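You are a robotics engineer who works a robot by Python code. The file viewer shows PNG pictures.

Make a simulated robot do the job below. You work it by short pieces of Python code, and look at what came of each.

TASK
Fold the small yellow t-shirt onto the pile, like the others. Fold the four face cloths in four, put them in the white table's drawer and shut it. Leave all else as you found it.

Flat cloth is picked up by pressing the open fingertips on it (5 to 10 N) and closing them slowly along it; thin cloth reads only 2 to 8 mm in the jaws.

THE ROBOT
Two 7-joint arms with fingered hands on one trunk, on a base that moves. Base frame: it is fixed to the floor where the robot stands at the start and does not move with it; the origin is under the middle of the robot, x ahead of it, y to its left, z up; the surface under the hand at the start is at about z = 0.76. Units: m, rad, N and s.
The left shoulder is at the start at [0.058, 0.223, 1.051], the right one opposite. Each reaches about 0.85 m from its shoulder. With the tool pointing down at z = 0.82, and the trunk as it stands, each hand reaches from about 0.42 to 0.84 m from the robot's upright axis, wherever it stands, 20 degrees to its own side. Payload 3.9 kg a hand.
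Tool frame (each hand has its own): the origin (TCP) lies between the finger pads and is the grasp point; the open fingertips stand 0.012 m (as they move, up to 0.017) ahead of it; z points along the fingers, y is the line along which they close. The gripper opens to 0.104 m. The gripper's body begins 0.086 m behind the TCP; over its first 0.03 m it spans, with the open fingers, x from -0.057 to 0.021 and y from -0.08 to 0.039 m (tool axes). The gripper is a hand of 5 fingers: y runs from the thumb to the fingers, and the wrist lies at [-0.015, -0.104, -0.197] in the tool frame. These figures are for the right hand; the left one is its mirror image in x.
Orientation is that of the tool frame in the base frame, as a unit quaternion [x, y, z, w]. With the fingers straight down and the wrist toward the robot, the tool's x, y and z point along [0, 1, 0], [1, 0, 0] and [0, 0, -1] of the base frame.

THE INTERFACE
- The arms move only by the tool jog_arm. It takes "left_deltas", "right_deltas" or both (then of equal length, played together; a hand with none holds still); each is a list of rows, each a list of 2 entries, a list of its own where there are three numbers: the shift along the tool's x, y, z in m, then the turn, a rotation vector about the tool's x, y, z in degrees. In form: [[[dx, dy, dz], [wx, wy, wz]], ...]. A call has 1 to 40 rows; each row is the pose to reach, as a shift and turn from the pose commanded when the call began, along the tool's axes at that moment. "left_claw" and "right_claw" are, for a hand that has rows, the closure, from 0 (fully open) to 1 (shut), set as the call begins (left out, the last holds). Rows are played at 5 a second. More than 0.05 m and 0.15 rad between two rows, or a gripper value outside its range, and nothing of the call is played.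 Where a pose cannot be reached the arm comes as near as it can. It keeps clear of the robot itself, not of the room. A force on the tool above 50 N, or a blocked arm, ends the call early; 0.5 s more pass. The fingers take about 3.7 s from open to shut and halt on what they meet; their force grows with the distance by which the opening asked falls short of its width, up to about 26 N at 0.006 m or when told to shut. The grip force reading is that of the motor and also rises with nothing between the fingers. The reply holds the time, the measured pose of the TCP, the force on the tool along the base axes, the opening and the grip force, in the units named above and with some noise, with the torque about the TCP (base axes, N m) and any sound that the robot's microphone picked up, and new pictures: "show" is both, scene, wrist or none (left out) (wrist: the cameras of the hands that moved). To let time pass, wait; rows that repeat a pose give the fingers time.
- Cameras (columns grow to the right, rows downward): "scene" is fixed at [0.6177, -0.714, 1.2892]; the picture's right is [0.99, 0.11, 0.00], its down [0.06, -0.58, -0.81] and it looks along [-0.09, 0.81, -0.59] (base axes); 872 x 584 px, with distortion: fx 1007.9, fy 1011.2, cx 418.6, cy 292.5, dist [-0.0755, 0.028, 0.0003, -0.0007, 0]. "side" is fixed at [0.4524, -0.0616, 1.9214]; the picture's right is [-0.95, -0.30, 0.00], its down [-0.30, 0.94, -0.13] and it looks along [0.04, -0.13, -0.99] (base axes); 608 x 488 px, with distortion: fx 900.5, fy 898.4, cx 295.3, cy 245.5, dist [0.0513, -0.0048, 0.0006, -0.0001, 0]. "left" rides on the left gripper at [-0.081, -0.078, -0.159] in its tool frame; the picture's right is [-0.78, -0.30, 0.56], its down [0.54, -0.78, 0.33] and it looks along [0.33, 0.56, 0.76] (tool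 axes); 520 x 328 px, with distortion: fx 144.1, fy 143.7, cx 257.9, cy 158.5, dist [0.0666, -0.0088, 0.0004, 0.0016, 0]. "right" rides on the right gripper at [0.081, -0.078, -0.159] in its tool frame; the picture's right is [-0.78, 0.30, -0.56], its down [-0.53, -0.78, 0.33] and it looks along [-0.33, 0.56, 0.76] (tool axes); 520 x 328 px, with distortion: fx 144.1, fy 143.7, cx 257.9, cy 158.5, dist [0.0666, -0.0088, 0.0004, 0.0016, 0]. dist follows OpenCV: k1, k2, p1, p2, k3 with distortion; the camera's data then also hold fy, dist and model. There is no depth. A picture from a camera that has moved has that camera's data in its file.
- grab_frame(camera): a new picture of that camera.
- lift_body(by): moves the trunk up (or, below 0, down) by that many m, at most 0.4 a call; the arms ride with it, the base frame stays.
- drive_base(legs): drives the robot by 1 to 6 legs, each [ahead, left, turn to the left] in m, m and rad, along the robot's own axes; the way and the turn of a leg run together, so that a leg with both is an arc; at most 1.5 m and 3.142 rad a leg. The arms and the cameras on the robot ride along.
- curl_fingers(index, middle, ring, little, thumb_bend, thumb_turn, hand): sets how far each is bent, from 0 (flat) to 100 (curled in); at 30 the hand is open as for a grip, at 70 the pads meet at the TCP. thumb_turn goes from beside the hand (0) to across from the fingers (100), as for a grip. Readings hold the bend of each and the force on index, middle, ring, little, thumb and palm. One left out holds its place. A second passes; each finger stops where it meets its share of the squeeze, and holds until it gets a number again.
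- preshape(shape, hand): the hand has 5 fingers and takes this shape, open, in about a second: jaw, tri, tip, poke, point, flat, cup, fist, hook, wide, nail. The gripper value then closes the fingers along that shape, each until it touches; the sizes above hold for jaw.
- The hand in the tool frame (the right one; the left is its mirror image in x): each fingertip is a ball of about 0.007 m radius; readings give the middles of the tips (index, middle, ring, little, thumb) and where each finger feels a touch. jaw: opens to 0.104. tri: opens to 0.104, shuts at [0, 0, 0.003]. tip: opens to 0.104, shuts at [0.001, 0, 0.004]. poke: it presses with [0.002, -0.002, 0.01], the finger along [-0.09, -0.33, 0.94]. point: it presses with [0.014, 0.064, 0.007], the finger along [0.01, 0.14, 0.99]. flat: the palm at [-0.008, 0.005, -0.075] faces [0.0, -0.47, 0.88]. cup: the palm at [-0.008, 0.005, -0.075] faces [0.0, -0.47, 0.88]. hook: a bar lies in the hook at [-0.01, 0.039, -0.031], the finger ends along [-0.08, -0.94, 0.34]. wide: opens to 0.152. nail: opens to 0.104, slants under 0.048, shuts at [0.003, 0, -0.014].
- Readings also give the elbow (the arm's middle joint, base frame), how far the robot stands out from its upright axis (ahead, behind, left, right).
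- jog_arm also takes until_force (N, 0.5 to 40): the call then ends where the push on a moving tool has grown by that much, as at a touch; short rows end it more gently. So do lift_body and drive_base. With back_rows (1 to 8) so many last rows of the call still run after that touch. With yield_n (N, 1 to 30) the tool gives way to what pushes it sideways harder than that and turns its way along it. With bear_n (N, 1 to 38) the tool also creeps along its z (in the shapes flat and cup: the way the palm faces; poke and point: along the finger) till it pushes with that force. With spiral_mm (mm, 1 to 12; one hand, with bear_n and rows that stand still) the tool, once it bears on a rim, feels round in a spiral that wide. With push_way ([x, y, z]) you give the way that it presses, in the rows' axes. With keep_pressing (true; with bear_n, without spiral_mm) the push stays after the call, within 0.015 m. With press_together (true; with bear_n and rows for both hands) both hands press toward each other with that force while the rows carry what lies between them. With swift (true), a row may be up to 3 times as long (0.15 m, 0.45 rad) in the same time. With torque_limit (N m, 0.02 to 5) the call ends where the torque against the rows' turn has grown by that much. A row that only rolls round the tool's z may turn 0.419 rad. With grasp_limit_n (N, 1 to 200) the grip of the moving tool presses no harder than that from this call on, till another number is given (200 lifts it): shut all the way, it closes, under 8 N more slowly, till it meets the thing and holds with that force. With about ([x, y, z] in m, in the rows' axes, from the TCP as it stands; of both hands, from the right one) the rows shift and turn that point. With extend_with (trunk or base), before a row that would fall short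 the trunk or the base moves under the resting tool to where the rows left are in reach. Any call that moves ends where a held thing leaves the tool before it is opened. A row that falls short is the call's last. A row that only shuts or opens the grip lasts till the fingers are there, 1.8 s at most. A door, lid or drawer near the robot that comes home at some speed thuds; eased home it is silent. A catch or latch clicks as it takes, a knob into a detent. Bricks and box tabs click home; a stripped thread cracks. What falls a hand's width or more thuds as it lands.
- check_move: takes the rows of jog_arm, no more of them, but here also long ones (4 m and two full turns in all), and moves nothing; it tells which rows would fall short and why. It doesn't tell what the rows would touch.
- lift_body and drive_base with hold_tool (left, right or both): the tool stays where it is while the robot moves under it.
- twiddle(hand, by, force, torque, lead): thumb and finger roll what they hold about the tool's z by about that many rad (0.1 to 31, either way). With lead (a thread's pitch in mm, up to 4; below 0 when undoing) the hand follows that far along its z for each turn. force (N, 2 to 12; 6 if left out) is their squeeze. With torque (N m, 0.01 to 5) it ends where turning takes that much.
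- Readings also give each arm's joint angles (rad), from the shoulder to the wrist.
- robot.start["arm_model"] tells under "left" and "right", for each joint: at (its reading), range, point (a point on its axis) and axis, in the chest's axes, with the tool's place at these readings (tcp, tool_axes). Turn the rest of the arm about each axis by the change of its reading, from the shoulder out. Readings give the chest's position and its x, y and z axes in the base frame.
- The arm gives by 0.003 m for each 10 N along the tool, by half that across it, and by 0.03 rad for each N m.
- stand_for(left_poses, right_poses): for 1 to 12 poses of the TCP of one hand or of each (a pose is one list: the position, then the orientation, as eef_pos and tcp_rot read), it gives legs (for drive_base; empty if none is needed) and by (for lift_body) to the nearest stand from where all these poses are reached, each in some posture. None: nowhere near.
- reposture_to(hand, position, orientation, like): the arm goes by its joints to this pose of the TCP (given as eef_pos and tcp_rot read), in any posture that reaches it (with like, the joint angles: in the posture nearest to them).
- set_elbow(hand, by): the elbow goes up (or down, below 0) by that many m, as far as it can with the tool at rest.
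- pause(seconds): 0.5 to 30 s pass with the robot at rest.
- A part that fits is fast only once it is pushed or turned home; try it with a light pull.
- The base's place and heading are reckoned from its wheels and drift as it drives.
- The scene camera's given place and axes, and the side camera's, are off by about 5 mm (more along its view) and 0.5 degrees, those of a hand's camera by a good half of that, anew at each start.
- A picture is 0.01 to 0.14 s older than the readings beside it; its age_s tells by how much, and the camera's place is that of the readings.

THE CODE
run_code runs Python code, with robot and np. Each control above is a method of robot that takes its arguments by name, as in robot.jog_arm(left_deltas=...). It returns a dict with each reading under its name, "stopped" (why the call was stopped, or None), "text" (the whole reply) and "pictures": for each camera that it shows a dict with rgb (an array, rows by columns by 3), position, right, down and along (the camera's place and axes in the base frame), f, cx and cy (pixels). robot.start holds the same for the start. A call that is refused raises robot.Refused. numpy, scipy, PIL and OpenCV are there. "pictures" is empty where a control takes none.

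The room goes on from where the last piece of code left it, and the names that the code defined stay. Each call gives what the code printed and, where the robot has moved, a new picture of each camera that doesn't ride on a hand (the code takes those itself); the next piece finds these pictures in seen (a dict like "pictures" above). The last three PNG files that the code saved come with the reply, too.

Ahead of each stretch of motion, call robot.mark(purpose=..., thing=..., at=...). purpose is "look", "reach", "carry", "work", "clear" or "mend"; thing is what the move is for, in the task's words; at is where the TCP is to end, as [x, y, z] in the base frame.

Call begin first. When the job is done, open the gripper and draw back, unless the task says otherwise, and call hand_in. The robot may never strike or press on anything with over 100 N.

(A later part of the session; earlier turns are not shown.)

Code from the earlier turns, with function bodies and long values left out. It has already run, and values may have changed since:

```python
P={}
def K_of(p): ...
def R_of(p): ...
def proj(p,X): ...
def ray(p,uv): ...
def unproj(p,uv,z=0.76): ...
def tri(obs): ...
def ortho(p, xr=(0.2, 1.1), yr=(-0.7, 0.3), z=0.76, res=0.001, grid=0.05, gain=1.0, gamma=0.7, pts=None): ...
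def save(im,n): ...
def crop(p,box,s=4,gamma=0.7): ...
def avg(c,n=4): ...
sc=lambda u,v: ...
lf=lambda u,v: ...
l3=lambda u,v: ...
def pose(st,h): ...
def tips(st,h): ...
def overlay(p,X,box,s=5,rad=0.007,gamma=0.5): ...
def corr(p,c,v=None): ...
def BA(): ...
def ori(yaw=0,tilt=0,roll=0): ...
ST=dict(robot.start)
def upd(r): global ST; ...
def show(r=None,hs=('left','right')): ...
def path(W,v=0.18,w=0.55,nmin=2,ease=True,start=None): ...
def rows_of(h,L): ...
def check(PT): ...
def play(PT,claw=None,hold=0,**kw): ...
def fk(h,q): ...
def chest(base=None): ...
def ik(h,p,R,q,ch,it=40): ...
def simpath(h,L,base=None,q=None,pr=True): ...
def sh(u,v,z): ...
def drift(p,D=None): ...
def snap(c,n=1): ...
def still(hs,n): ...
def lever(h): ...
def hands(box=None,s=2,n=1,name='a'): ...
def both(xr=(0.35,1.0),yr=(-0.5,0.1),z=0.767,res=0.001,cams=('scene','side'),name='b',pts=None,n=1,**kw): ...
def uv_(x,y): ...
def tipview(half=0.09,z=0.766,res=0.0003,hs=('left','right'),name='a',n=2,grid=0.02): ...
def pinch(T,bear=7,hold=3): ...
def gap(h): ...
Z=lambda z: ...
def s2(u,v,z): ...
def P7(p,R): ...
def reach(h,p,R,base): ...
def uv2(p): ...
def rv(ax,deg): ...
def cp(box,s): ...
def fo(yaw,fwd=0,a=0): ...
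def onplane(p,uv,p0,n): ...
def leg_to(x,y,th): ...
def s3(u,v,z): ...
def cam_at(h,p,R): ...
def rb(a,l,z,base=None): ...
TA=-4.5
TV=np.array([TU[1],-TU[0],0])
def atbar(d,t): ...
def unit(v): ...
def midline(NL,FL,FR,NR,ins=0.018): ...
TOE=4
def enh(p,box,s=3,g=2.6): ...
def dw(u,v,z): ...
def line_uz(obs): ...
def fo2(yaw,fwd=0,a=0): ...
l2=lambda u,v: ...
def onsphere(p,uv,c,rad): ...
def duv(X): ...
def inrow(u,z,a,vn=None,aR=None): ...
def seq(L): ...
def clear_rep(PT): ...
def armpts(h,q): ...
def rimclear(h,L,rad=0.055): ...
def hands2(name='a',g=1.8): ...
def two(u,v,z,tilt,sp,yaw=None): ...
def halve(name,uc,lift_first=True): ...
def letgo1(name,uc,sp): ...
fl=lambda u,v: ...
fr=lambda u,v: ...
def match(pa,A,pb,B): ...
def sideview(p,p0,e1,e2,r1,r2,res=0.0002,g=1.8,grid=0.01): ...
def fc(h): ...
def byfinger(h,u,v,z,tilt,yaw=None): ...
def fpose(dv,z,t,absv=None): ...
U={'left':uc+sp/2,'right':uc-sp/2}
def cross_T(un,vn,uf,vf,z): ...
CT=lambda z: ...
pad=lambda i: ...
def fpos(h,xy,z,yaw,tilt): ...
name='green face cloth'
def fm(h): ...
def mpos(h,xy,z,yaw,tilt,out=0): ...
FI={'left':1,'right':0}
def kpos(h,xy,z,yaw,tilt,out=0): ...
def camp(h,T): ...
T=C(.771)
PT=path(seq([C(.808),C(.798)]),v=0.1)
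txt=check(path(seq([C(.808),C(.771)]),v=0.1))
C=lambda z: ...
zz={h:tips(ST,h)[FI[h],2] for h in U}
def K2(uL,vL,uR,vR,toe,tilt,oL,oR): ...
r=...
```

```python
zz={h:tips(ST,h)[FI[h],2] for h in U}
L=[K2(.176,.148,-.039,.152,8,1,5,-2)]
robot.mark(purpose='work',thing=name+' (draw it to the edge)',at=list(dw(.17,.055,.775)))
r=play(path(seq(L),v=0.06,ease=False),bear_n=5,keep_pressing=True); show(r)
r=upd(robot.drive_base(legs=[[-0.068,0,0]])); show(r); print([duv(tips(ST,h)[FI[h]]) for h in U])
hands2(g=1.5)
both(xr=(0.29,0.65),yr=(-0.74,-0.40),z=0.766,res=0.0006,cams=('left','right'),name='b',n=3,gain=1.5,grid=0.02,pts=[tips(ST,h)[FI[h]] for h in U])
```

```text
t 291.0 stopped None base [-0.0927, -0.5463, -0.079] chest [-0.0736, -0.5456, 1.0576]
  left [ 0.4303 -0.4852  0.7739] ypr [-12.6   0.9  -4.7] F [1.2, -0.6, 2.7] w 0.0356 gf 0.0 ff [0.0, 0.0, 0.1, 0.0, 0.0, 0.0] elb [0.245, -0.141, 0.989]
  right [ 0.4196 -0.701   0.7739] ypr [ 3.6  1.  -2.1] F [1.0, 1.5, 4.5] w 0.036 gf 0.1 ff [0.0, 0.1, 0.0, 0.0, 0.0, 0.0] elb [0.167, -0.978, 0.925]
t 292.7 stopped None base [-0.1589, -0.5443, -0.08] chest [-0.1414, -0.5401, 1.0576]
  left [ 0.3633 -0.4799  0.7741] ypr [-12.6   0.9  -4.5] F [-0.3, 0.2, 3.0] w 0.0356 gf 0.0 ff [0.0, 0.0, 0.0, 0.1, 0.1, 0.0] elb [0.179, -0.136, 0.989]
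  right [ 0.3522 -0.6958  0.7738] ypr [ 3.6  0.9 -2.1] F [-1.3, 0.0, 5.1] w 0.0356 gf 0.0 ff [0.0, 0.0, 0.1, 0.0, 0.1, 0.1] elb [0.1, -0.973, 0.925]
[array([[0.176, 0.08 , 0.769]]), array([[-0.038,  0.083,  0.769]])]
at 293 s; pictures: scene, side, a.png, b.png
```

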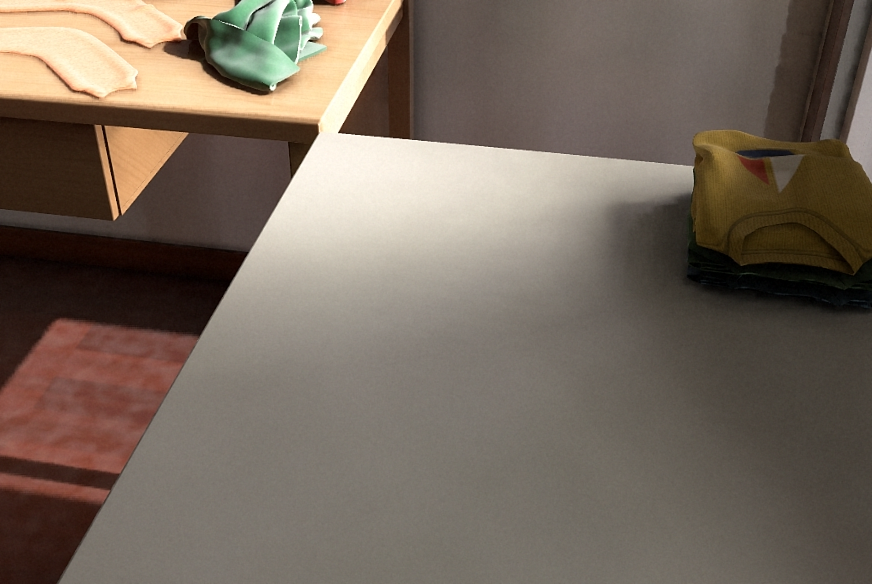

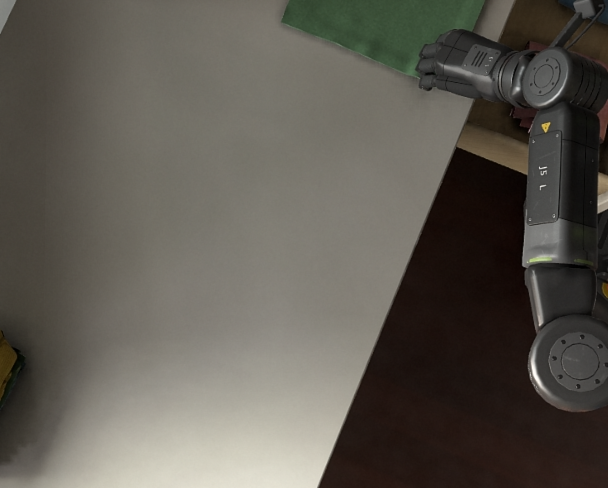

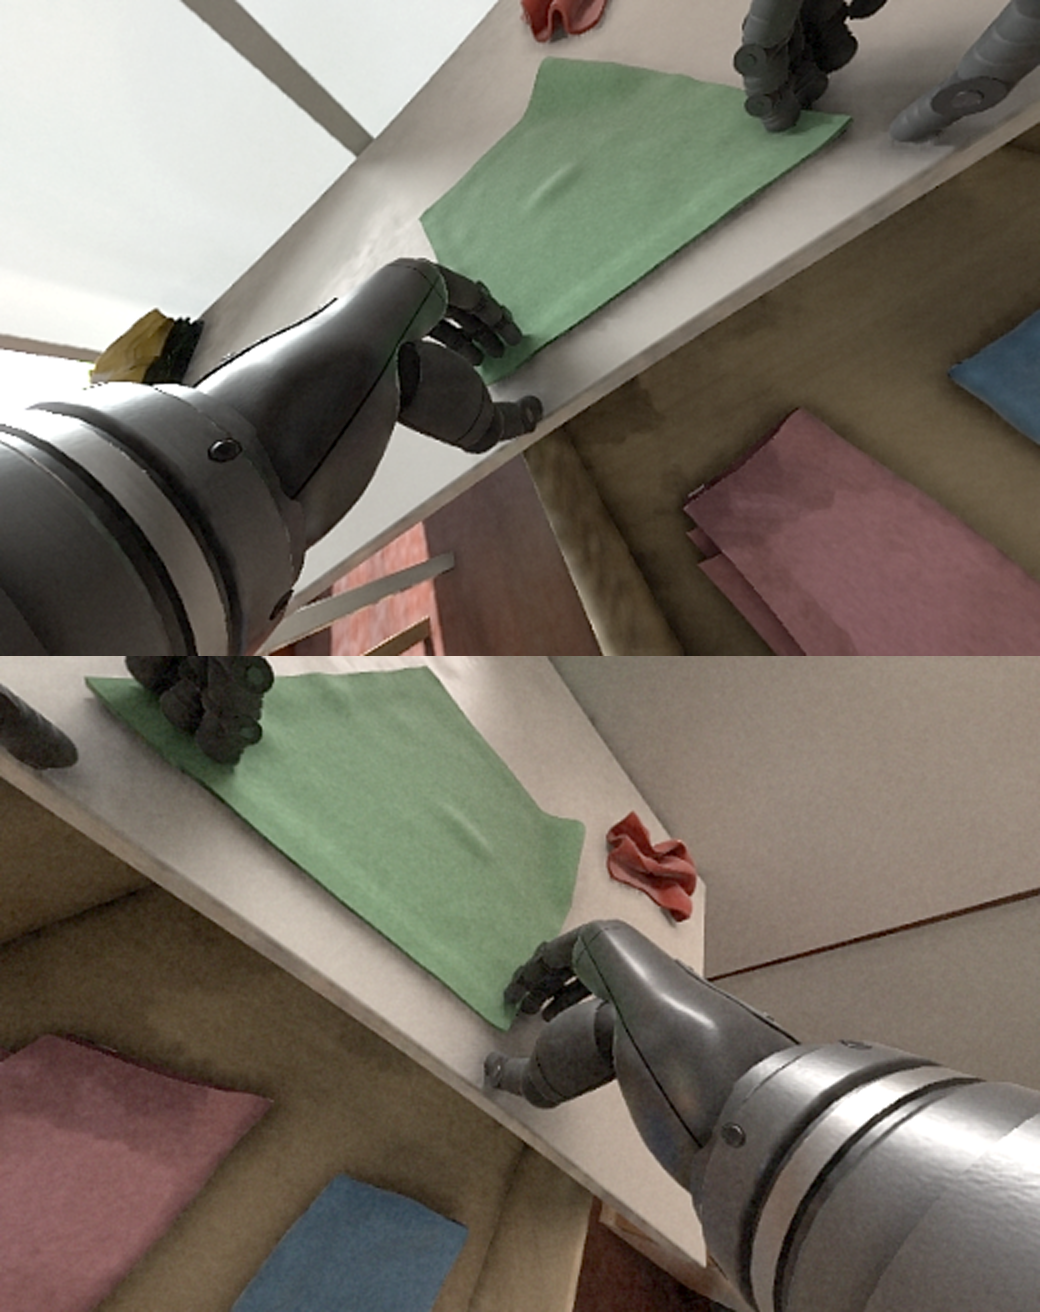

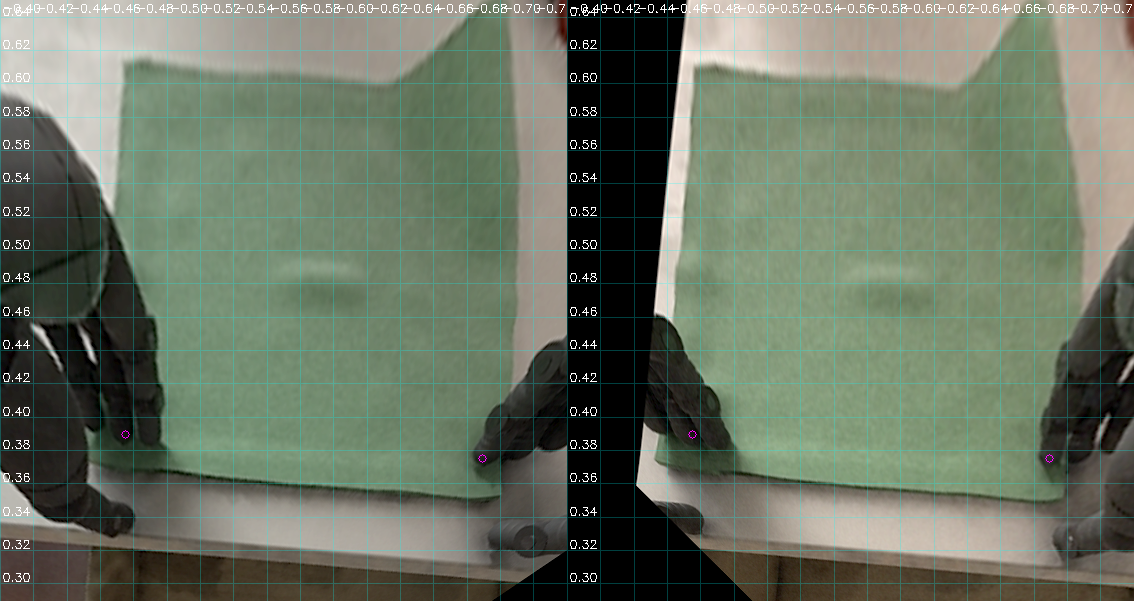

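```python
zz={h:tips(ST,h)[FI[h],2] for h in U}
D1=K2(.172,.019,-.042,.0225,5,2,2,-1)
def fe(h,u,v,z,t,half=None):
    R=ori(TA+(-TOE if h=='left' else TOE),t); f=fc(h).copy()
    if half is not None: f[1]=half
    return (dw(u,v,z)-R.apply(f),R)
UG={'left':.167,'right':-.034}
S0={h:fe(h,(duv(D1[h][0])[0,0]+UG[h])/2,.021,.7735,18) for h in U}
S1={h:fe(h,UG[h],.021,.7715,43) for h in U}
S2={h:fe(h,UG[h],.0175,.774,43,half=.0065) for h in U}
print([duv(D1[h][0]) for h in U],[duv(S2[h][0]) for h in U])
Lp=[D1,S0,S1,S2,two(.0665,-.005,.83,25,.2),two(.0665,-.03,.93,6,.2),two(.0665,-.035,1.0,0,.2),two(.0665,-.03,.895,0,.2),two(.0665,.17,.88,0,.2),two(.0665,.07,.785,28,.2)]
for h in U:
    simpath(h,seq(Lp)[h]); print([x[0] for x in rimclear(h,seq(Lp)[h])])
print(check(path(seq(Lp))))
```

```text
[array([[ 0.163, -0.006,  0.773]]), array([[-0.049, -0.001,  0.773]])] [array([[0.168, 0.01 , 0.773]]), array([[-0.035,  0.01 ,  0.772]])]
left [ 0.302 -0.481  0.773] err 0.000 q [ 1.46  0.72 -1.58  2.21  0.62 -1.42  1.49] elb [ 0.18 -0.14  0.98]
left [ 0.305 -0.478  0.77 ] err 0.000 q [ 1.35  0.72 -1.67  2.31  0.16 -1.52  1.61] elb [ 0.17 -0.14  0.95]
left [ 0.309 -0.477  0.758] err 0.000 q [ 1.07  0.72 -1.77  2.24 -0.62 -1.54  1.71] elb [ 0.13 -0.13  0.89]
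left [ 0.319 -0.478  0.773] err 0.000 q [ 1.03  0.73 -1.66  2.26 -0.59 -1.5   1.64] elb [ 0.13 -0.13  0.88]
left [ 0.304 -0.478  0.83 ] err 0.000 q [ 1.22  0.72 -1.42  2.42  0.08 -1.65  1.43] elb [ 0.16 -0.14  0.93]
left [ 0.279 -0.476  0.93 ] err 0.000 q [ 1.67  0.68 -1.25  2.35  0.97 -1.78  1.44] elb [ 0.2  -0.15  1.04]
left [ 0.274 -0.476  1.   ] err 0.000 q [ 2.    0.67 -1.31  2.2   1.34 -1.72  1.41] elb [ 0.19 -0.15  1.13]
left [ 0.279 -0.476  0.895] err 0.000 q [ 1.86  0.71 -1.54  2.3   1.07 -1.56  1.52] elb [ 0.19 -0.14  1.08]
left [ 0.479 -0.492  0.88 ] err 0.000 q [ 1.78  0.51 -1.56  1.52  1.07 -1.24  1.03] elb [ 0.22 -0.2   1.07]
left [ 0.379 -0.484  0.785] err 0.000 q [ 1.43  0.7  -1.73  2.14  0.02 -1.37  1.66] elb [ 0.18 -0.14  0.97]
[0.136, 0.131, 0.045, 0.062, 0.167, 0.287, 0.357, 0.257, 0.231, 0.096]
right [ 0.291 -0.694  0.773] err 0.000 q [ 1.18  0.74 -1.26  2.21  0.54 -1.54  1.23] elb [ 0.08 -0.99  0.92]
right [ 0.289 -0.687  0.77 ] err 0.000 q [ 1.06  0.77 -1.36  2.33  0.09 -1.5   1.37] elb [ 0.06 -0.99  0.9 ]
right [ 0.294 -0.68   0.758] err 0.000 q [ 0.82  0.76 -1.49  2.25 -0.69 -1.4   1.57] elb [ 0.02 -0.99  0.85]
right [ 0.303 -0.68   0.772] err 0.000 q [ 0.82  0.76 -1.42  2.26 -0.64 -1.38  1.52] elb [ 0.02 -0.99  0.85]
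right [ 0.288 -0.678  0.83 ] err 0.000 q [ 1.02  0.71 -1.21  2.43  0.03 -1.63  1.27] elb [ 0.06 -0.98  0.89]
right [ 0.263 -0.676  0.93 ] err 0.000 q [ 1.56  0.67 -1.12  2.36  0.93 -1.84  1.37] elb [ 0.13 -0.97  1.01]
right [ 0.258 -0.675  1.   ] err 0.000 q [ 1.94  0.69 -1.24  2.21  1.32 -1.75  1.38] elb [ 0.12 -0.98  1.11]
right [ 0.263 -0.676  0.895] err 0.000 q [ 1.8   0.74 -1.48  2.31  1.05 -1.58  1.48] elb [ 0.12 -0.99  1.07]
right [ 0.463 -0.691  0.88 ] err 0.000 q [ 1.75  0.52 -1.51  1.52  1.05 -1.26  1.  ] elb [ 0.16 -0.93  1.06]
right [ 0.363 -0.683  0.785] err 0.000 q [ 1.38  0.73 -1.68  2.14  0.   -1.34  1.62] elb [ 0.1  -0.99  0.96]
[0.134, 0.128, 0.045, 0.062, 0.13, 0.248, 0.336, 0.257, 0.23, 0.096]
every row is in reach
at 293 s; pictures: scene, side
```

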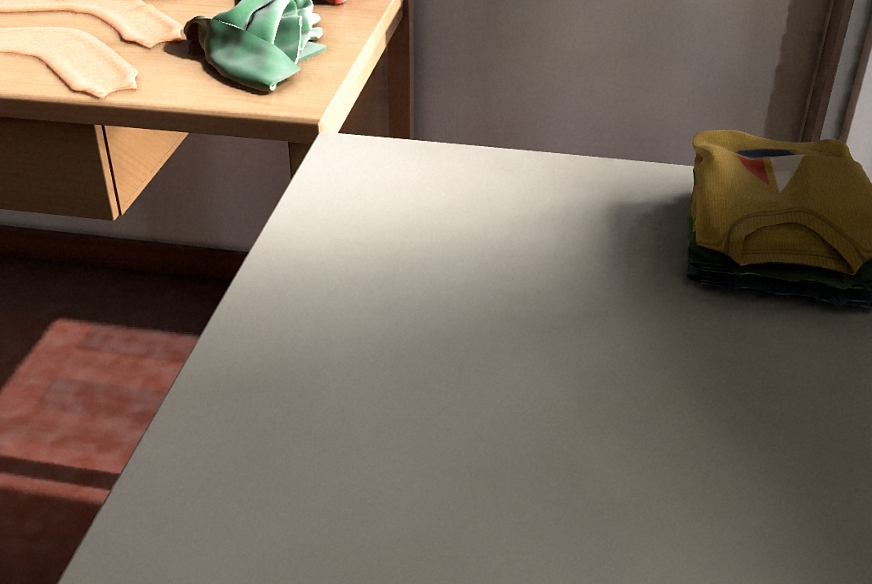

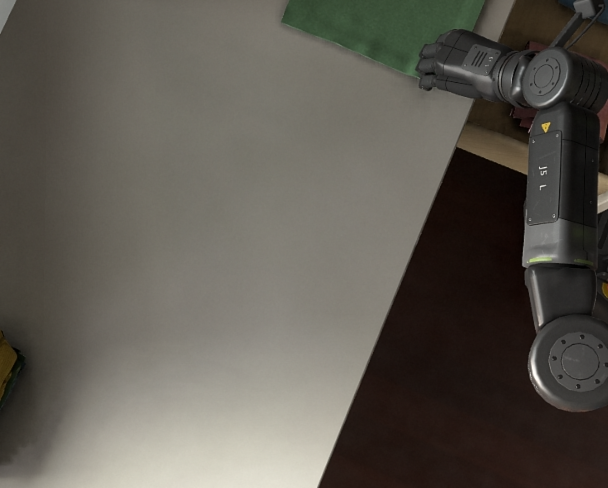

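```python
robot.mark(purpose='reach',thing=name+' (near corners)',at=list(S2['left'][0]))
r=play(path(seq([D1]),v=0.06),bear_n=3.5); show(r); print([duv(tips(ST,h)[FI[h]]) for h in U])
def lift(T,dz): return {h:(T[h][0]+[0,0,dz[h] if isinstance(dz,dict) else dz],T[h][1]) for h in T}
give=lambda:{h:max(ST[h+'_contact_force'][2],0)*0.00042 for h in('left','right')}
g_=give(); U0=lift({h:pose(ST,h) for h in U},.004)
r=play(path(seq([lift(x,g_) for x in(U0,S0,S1)]),v=0.06,w=0.55)); show(r); print([duv(tips(ST,h)[[0,1,2,4]]) for h in U])
hands2(g=1.8)
a=sideview(P['right'],dw(0.189,0,0),TV,[0,0,1],(-0.04,0.08),(0.73,0.80),res=0.0002,g=2.2)
b=sideview(P['left'],dw(-0.053,0,0),TV,[0,0,1],(-0.04,0.08),(0.73,0.80),res=0.0002,g=2.2)
save(np.vstack([a,b]),'b')
```

```text
t 294.8 stopped None base [-0.159, -0.5444, -0.08] chest [-0.1411, -0.5401, 1.0576]
  left [ 0.3032 -0.4812  0.7724] ypr [-9.7  2.2 -1.8] F [0.5, 0.9, 2.9] w 0.035 gf 0.0 ff [0.0, 0.0, 0.0, 0.0, 0.0, 0.0] elb [0.177, -0.139, 0.977]
  right [ 0.2922 -0.6939  0.7734] ypr [ 0.7  2.3 -1.1] F [1.4, 0.0, 4.3] w 0.0356 gf 0.0 ff [0.1, 0.0, 0.1, 0.0, 0.0, 0.0] elb [0.078, -0.987, 0.913]
[array([[0.172, 0.02 , 0.768]]), array([[-0.041,  0.025,  0.77 ]])]
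t 298.1 stopped None base [-0.159, -0.5444, -0.08] chest [-0.1415, -0.5402, 1.0577]
  left [ 0.3088 -0.476   0.7577] ypr [-8.1 42.9 -0.5] F [0.5, 0.1, 0.1] w 0.0352 gf 0.0 ff [0.0, 0.0, 0.0, 0.0, 0.1, 0.1] elb [0.147, -0.14, 0.908]
  right [ 0.2946 -0.6796  0.7576] ypr [-0.6 42.6  0.1] F [-0.5, -0.6, 0.4] w 0.0362 gf 0.0 ff [0.0, 0.0, 0.0, 0.0, 0.0, 0.0] elb [0.016, -0.987, 0.853]
[array([[ 0.162,  0.019,  0.771],
       [ 0.179,  0.021,  0.772],
       [ 0.195,  0.02 ,  0.776],
       [ 0.17 , -0.017,  0.737]]), array([[-0.027,  0.022,  0.772],
       [-0.045,  0.023,  0.772],
       [-0.06 ,  0.022,  0.774],
       [-0.036, -0.016,  0.737]])]
at 298 s; pictures: scene, side, a.png, b.png
```

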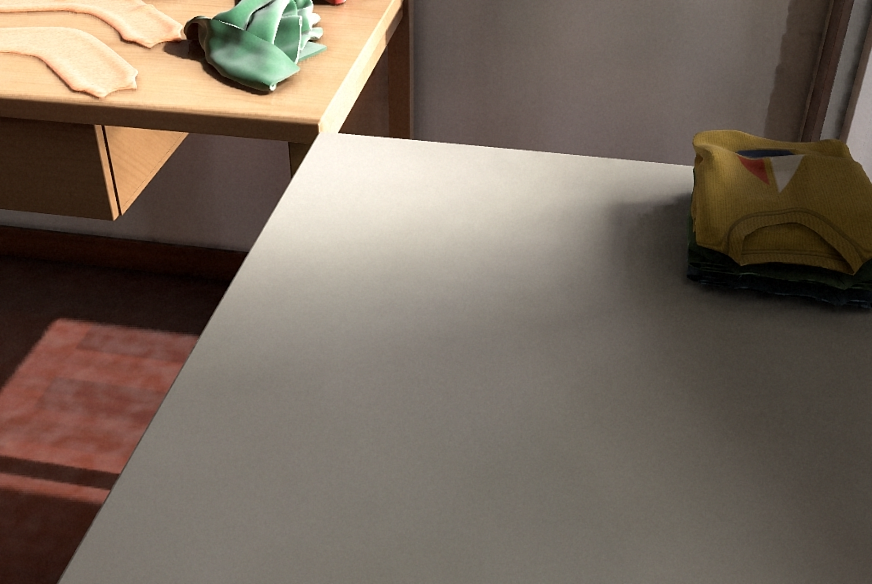

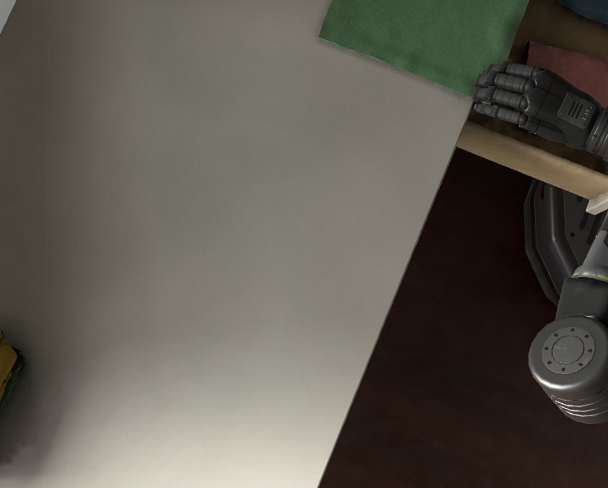

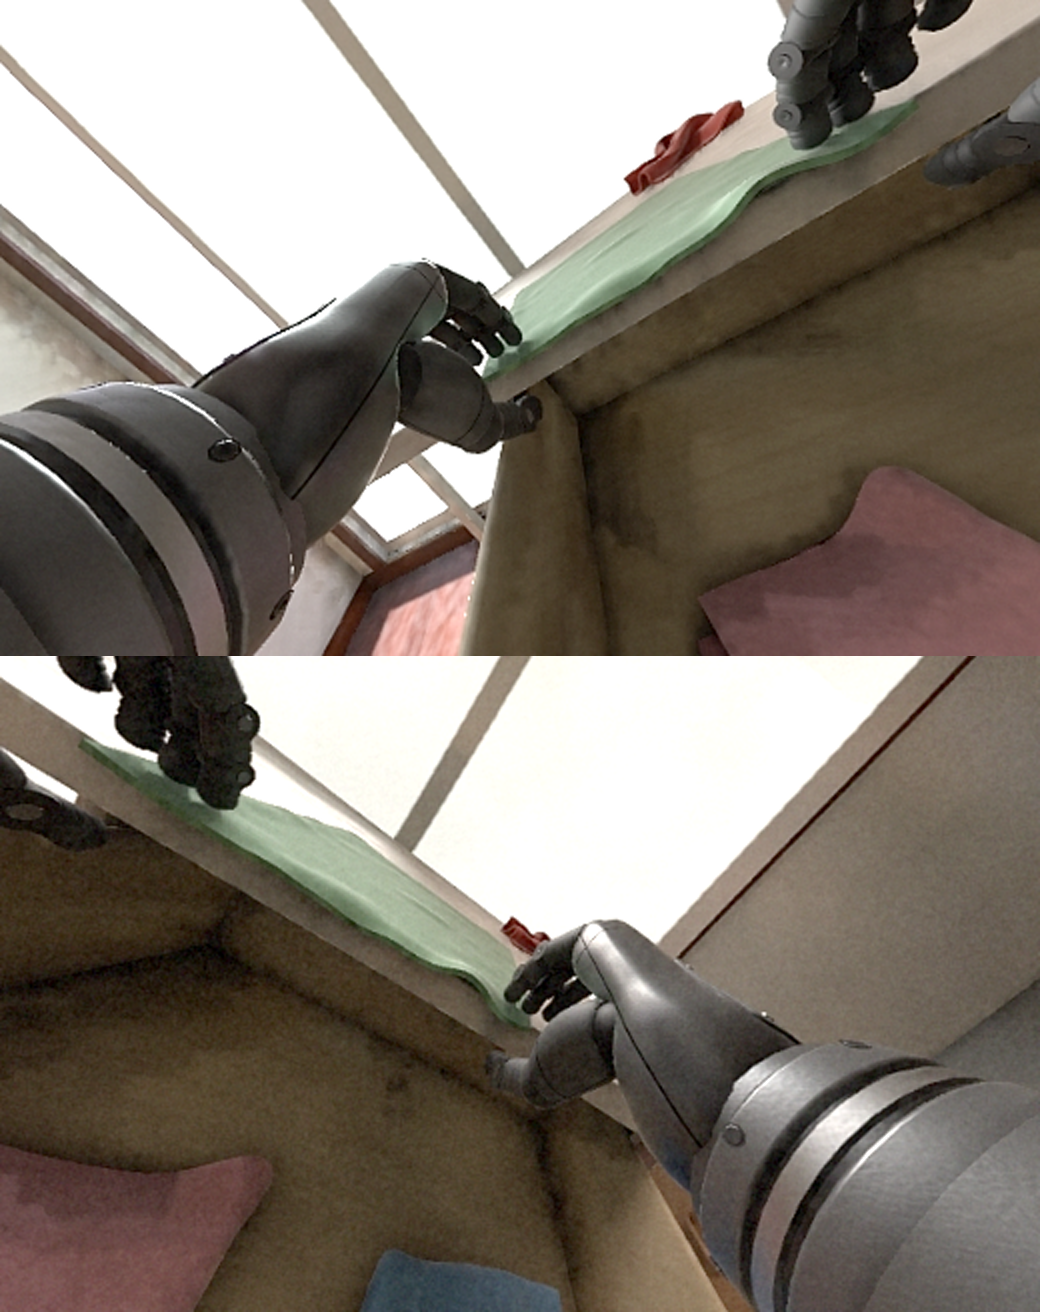

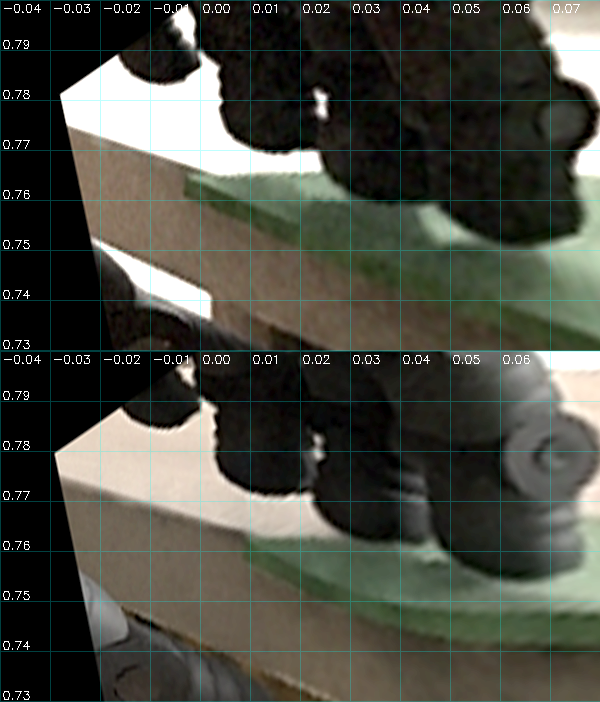

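```python
P['left']=snap('left',6); P['right']=snap('right',6)
save(np.hstack([enh(P['left'],(370,30,490,120),s=7,g=2.2),enh(P['right'],(205,125,325,215),s=7,g=2.4)]),'a')
X,e=tri([(P['left'],np.array([457.5,52.])),(P['right'],np.array([264.5,184.]))]); print(duv(X),e)
for z in(.759,.761,.763): print(duv(unproj(P['left'],np.array([[457.5,52.]]),z)))
```

```text
[[-0.042 -0.003  0.765]] [array([-1. , -1.1]), array([-0.5,  0.8])]
[[-0.056  0.012  0.759]]
[[-0.05   0.006  0.761]]
[[-0.045  0.     0.763]]
at 298 s; pictures: a.png
```

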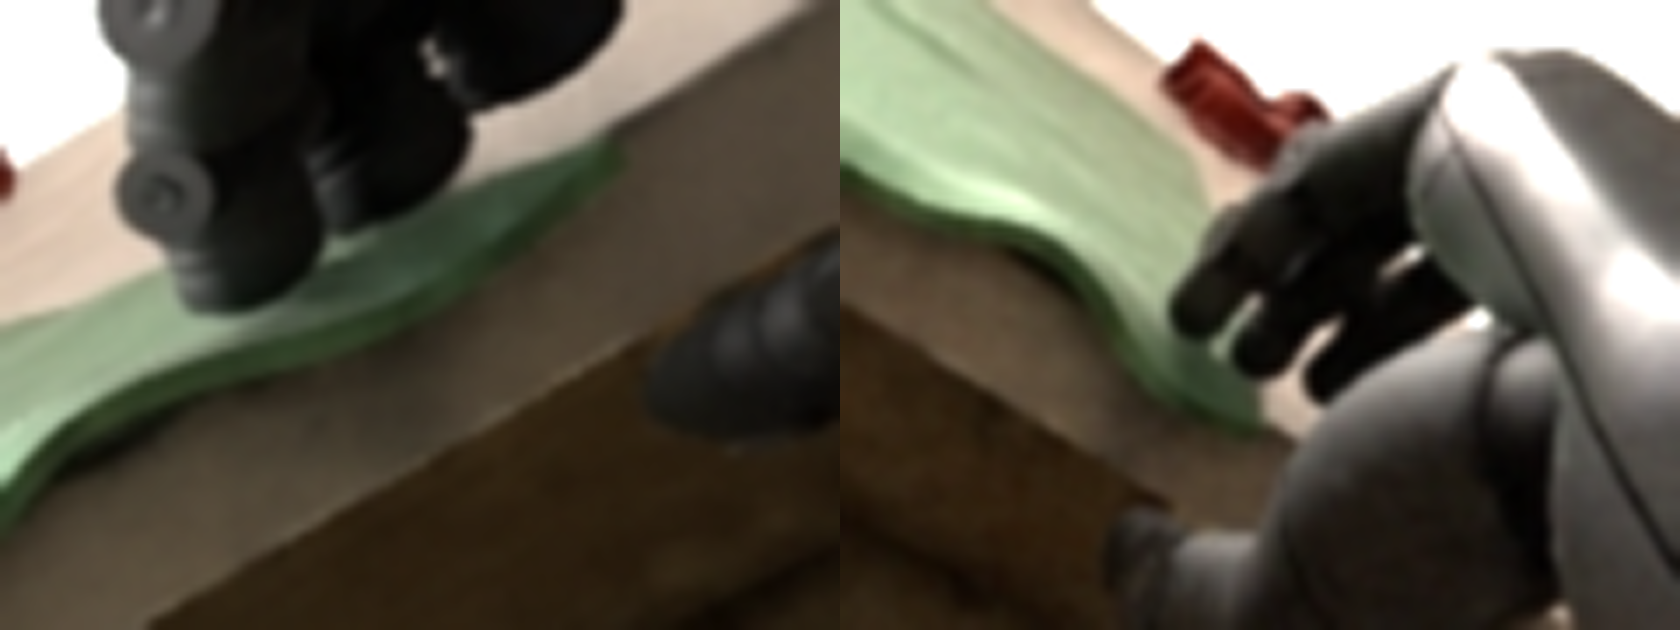

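```python
def edge_close(UG,t=43,dv=0):
    ks=[(.0434,.027,.7745),(.038,.031,.774),(.032,.029,.772),(.027,.026,.771),(.021,.0225,.7715),(.0154,.019,.773),(.013,.0175,.774)]
    PT={h:[fe(h,UG[h],v+dv,z,t,half=d/2) for d,v,z in ks] for h in UG}
    r=play(PT,claw=1.0,hold=3); show(r); print([gap(h) for h in UG]); return r
UG={'left':.168,'right':-.031}
r=edge_close(UG)
hands2(g=1.8)
```

```text
t 300.5 stopped None base [-0.159, -0.5444, -0.08] chest [-0.1411, -0.5402, 1.0566]
  left [ 0.3197 -0.4769  0.7731] ypr [-8.6 42.7  0.2] F [0.7, 0.7, 0.5] w 0.0 gf 25.9 ff [0.0, 0.0, 0.1, 0.0, 0.0, 0.1] elb [0.154, -0.139, 0.918]
  right [ 0.3037 -0.6763  0.7722] ypr [-0.7 43.   0.1] F [-0.3, -0.5, 0.5] w 0.0 gf 26.2 ff [0.0, 0.0, 0.0, 0.0, 0.0, 0.1] elb [0.027, -0.985, 0.856]
[np.float64(0.0113), np.float64(0.0114)]
at 301 s; pictures: scene, side, a.png
```

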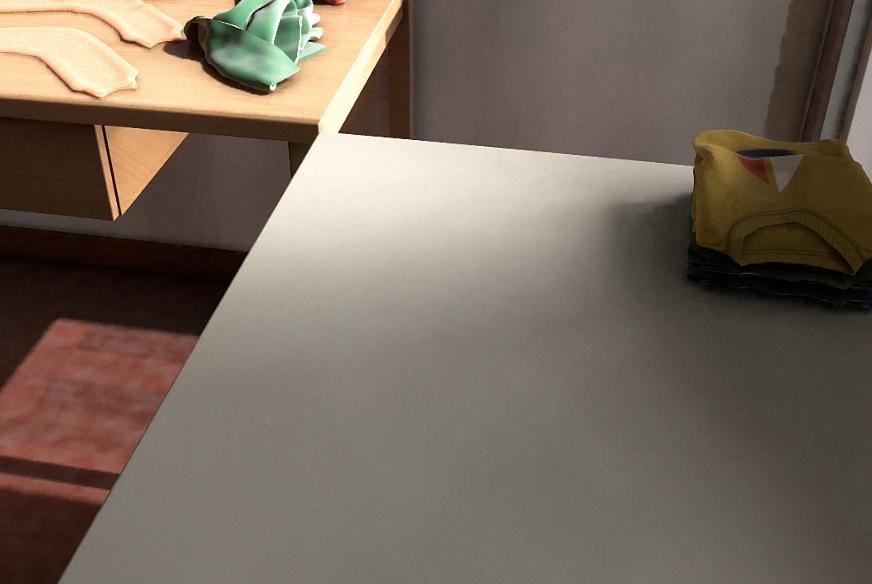

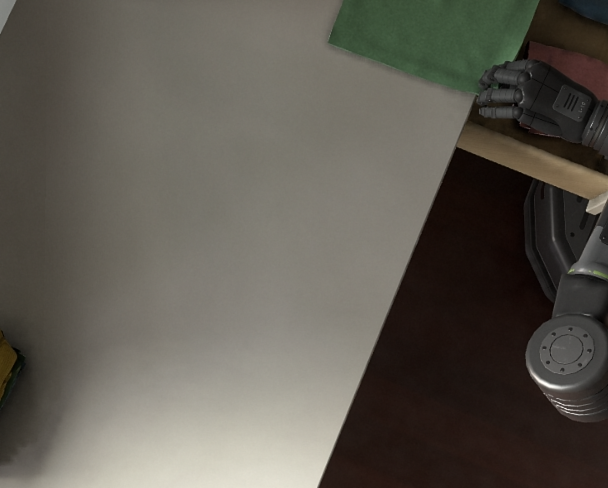

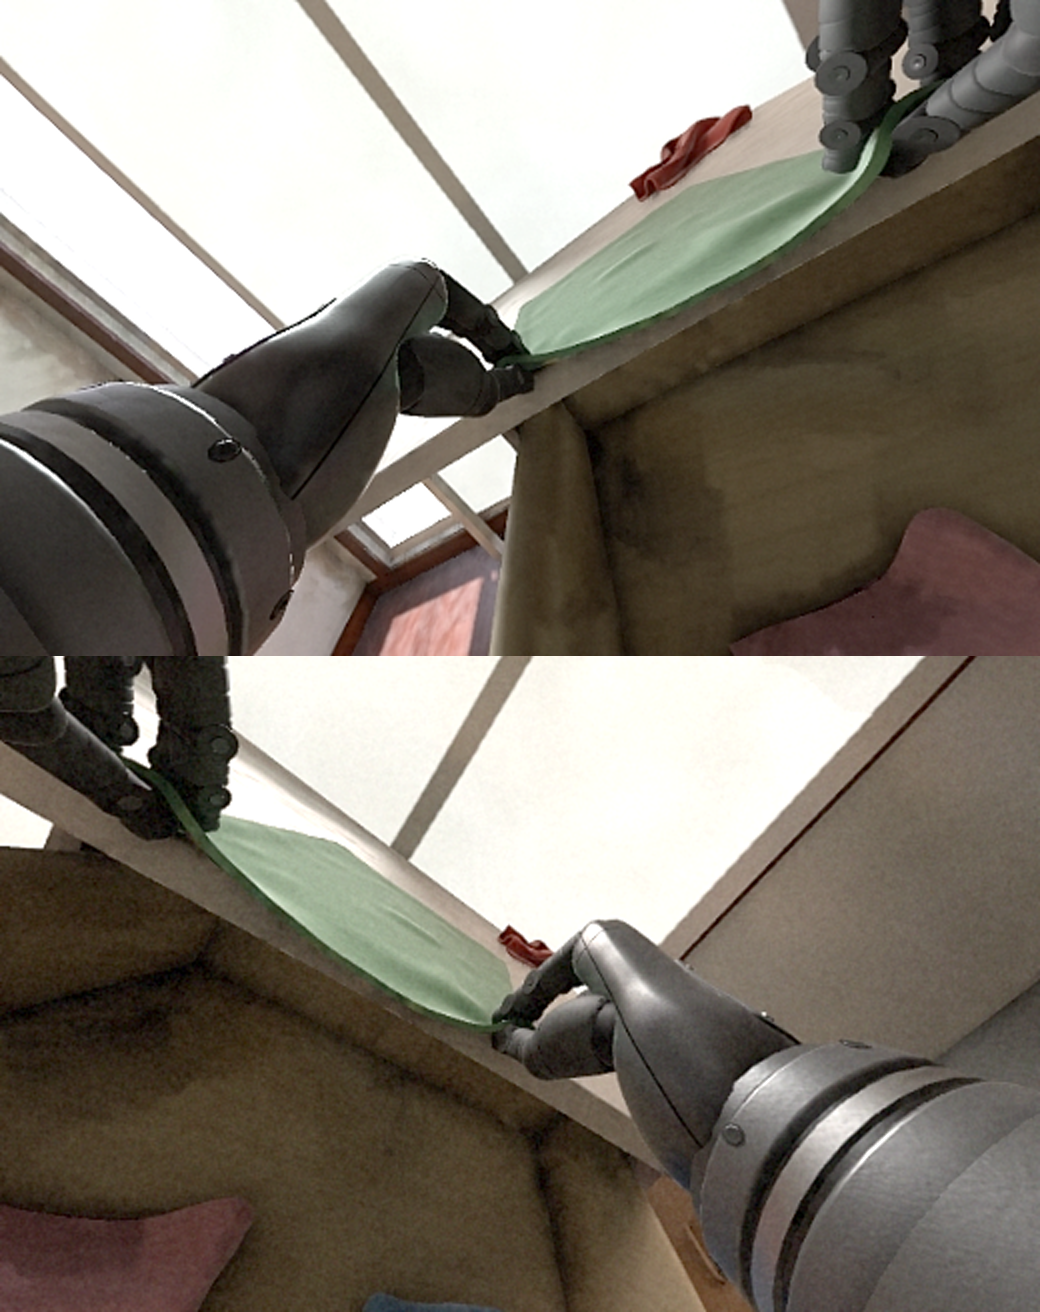

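```python
uc=0.068; sp=0.207
L=[two(uc,-.004,.82,28,sp-.003),two(uc,-.028,.91,10,sp),two(uc,-.04,.992,2,sp)]
PT=path(seq(L),v=0.13); txt=check(PT); print(txt)
robot.mark(purpose='work',thing=name+' (first fold)',at=list(L[-1]['left'][0]))
if 'every' in txt:
    r=play(PT); show(r); print([gap(h) for h in U])
hands2(g=1.6)
```

```text
every row is in reach
t 303.5 stopped None base [-0.159, -0.5444, -0.08] chest [-0.1406, -0.5402, 1.0573]
  left [ 0.2689 -0.4708  0.9914] ypr [-8.4  2.2 -0.1] F [-0.2, -1.1, -0.1] w 0.0 gf 26.0 ff [0.0, 0.0, 0.1, 0.0, 0.1, 0.0] elb [0.187, -0.147, 1.11]
  right [ 0.2529 -0.6765  0.9917] ypr [-0.3  2.2 -0.1] F [0.3, 1.6, 0.0] w 0.0 gf 25.7 ff [0.0, 0.0, 0.1, 0.0, 0.0, 0.0] elb [0.136, -0.969, 1.067]
[np.float64(0.0111), np.float64(0.0116)]
at 305 s; pictures: scene, side, a.png
```

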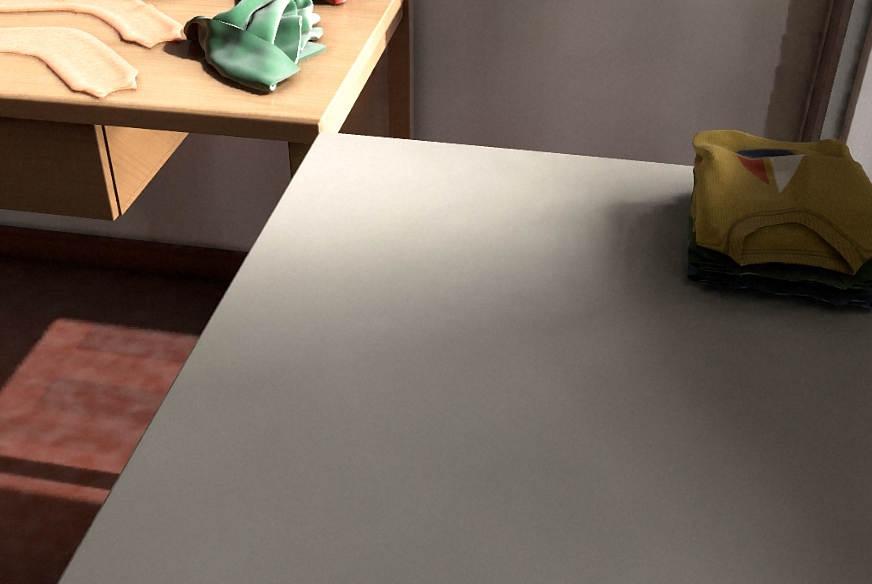

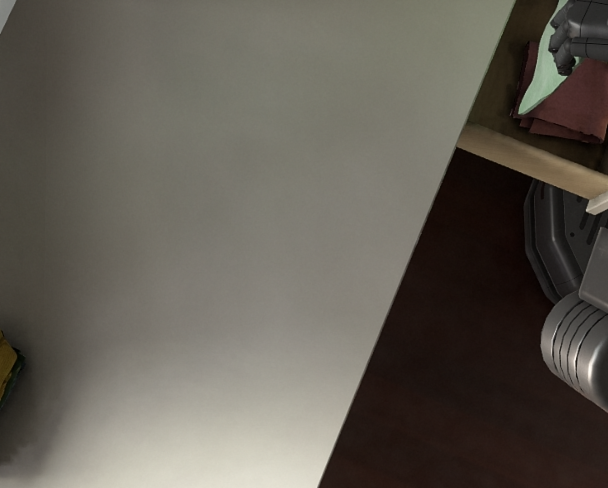

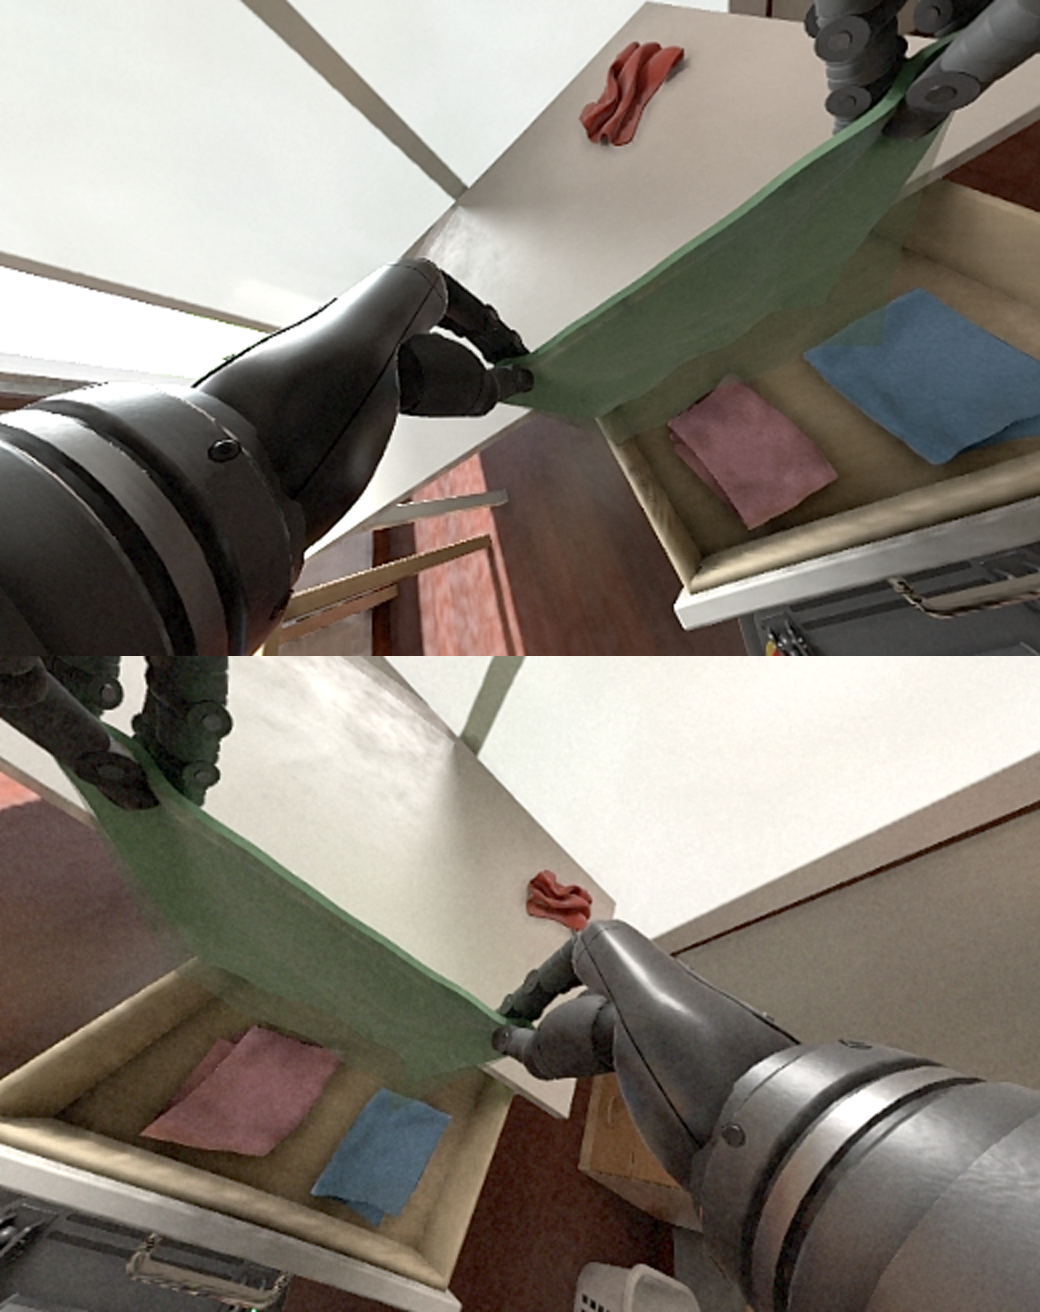

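```python
P['left']=snap('left',1); P['right']=snap('right',1); P['side']=snap('side',1)
save(np.vstack([enh(P['left'],(240,40,490,240),s=4,g=2.4),enh(P['right'],(20,40,270,240),s=4,g=2.4)]),'a')
save(enh(P['side'],(480,0,608,160),s=5,g=1.6),'b')
```

```text
at 308 s; pictures: a.png, b.png
```

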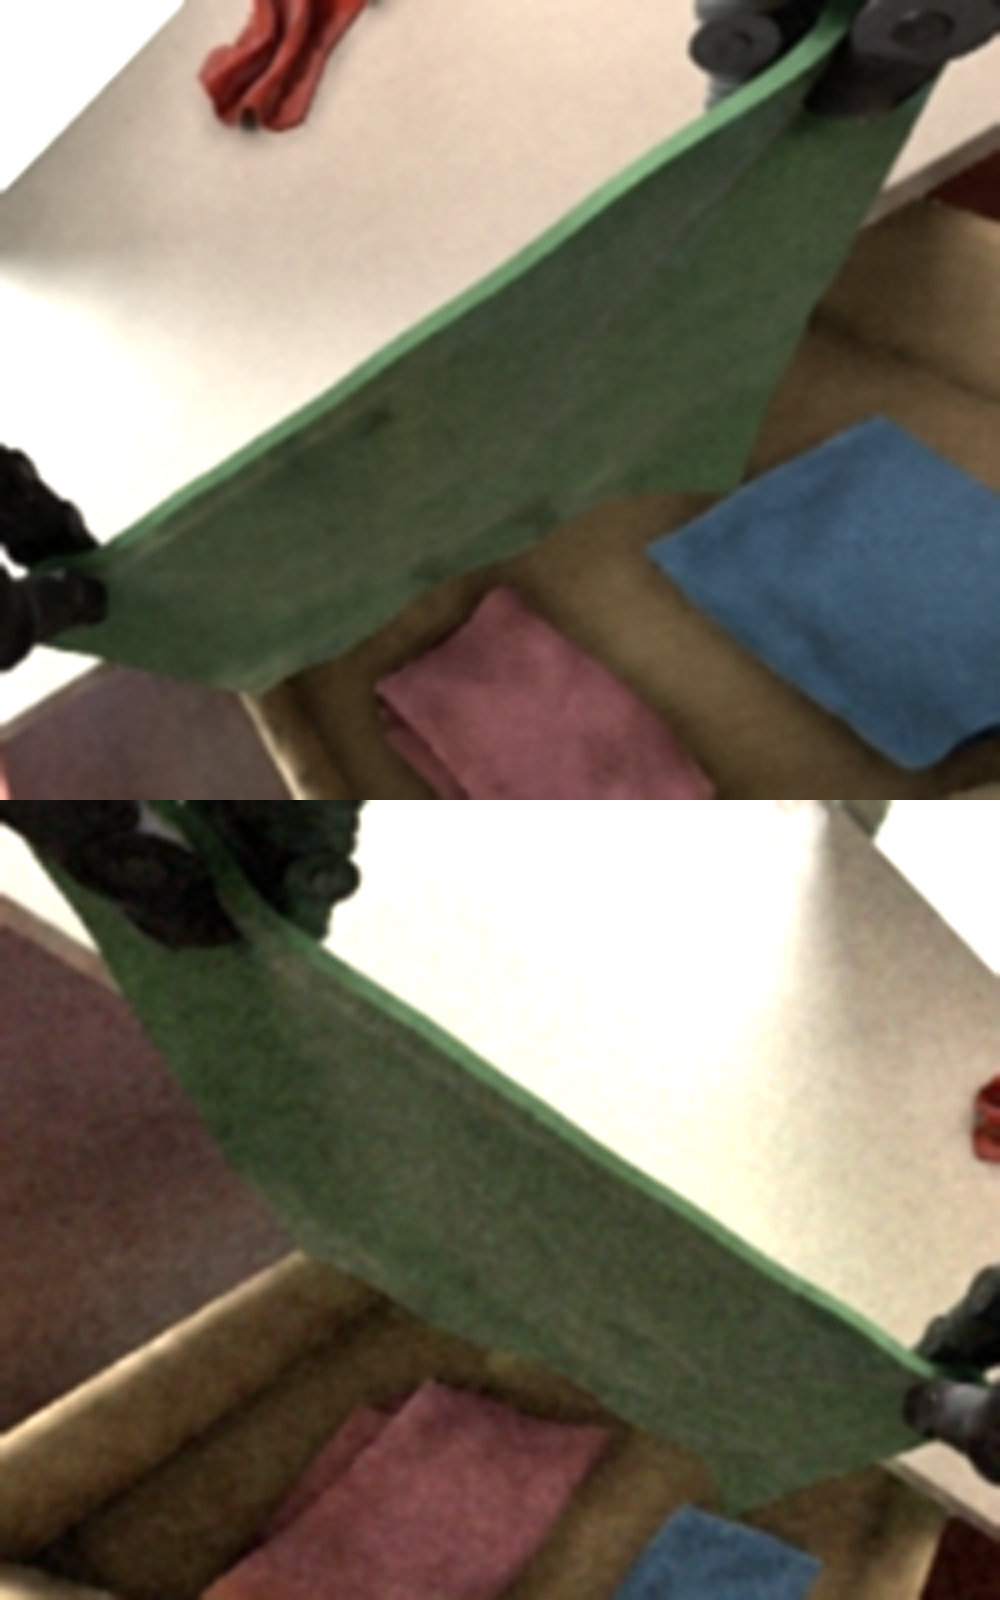

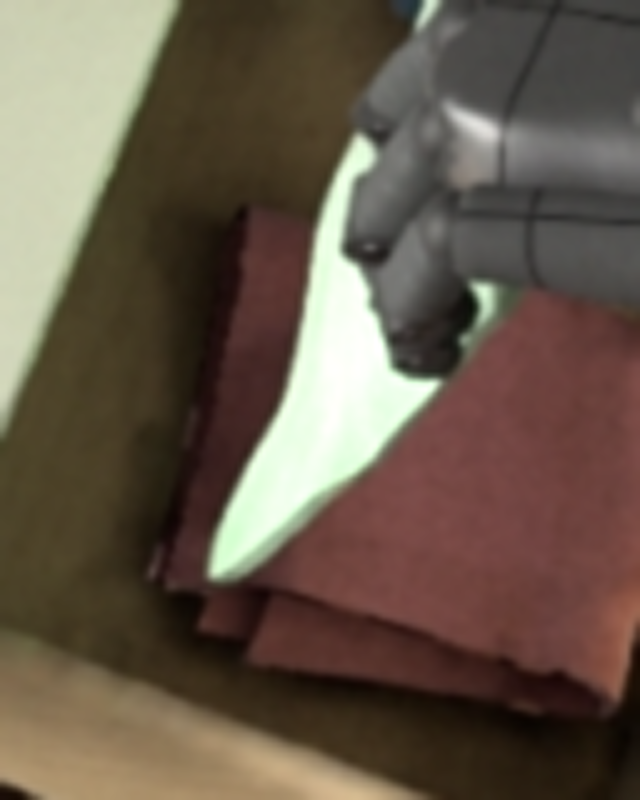

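```python
L=[two(uc,-.038,.935,2,sp),two(uc,-.005,.897,2,sp),two(uc,.09,.885,2,sp),two(uc,.20,.882,4,sp)]
PT=path(seq(L),v=0.11)
robot.mark(purpose='work',thing=name+' (first fold)',at=list(L[-1]['left'][0]))
r=play(PT); show(r); print([gap(h) for h in U])
hands2(g=1.6)
both(xr=(0.29,0.56),yr=(-0.76,-0.40),z=0.764,res=0.0006,cams=('left','right'),name='b',n=2,gain=1.6,grid=0.02)
```

```text
t 311.5 stopped None base [-0.159, -0.5444, -0.08] chest [-0.1388, -0.5404, 1.0566]
  left [ 0.5088 -0.4891  0.8812] ypr [-8.6  3.7  0.3] F [0.1, -1.4, -0.2] w 0.0 gf 26.3 ff [0.1, 0.1, 0.0, 0.0, 0.1, 0.0] elb [0.223, -0.208, 1.042]
  right [ 0.4927 -0.6957  0.8815] ypr [-0.8  3.8  0.3] F [0.0, 1.6, 0.2] w 0.0 gf 25.7 ff [0.0, 0.0, 0.0, 0.0, 0.0, 0.1] elb [0.165, -0.925, 1.022]
[np.float64(0.0111), np.float64(0.0117)]
at 312 s; pictures: scene, side, a.png, b.png
```

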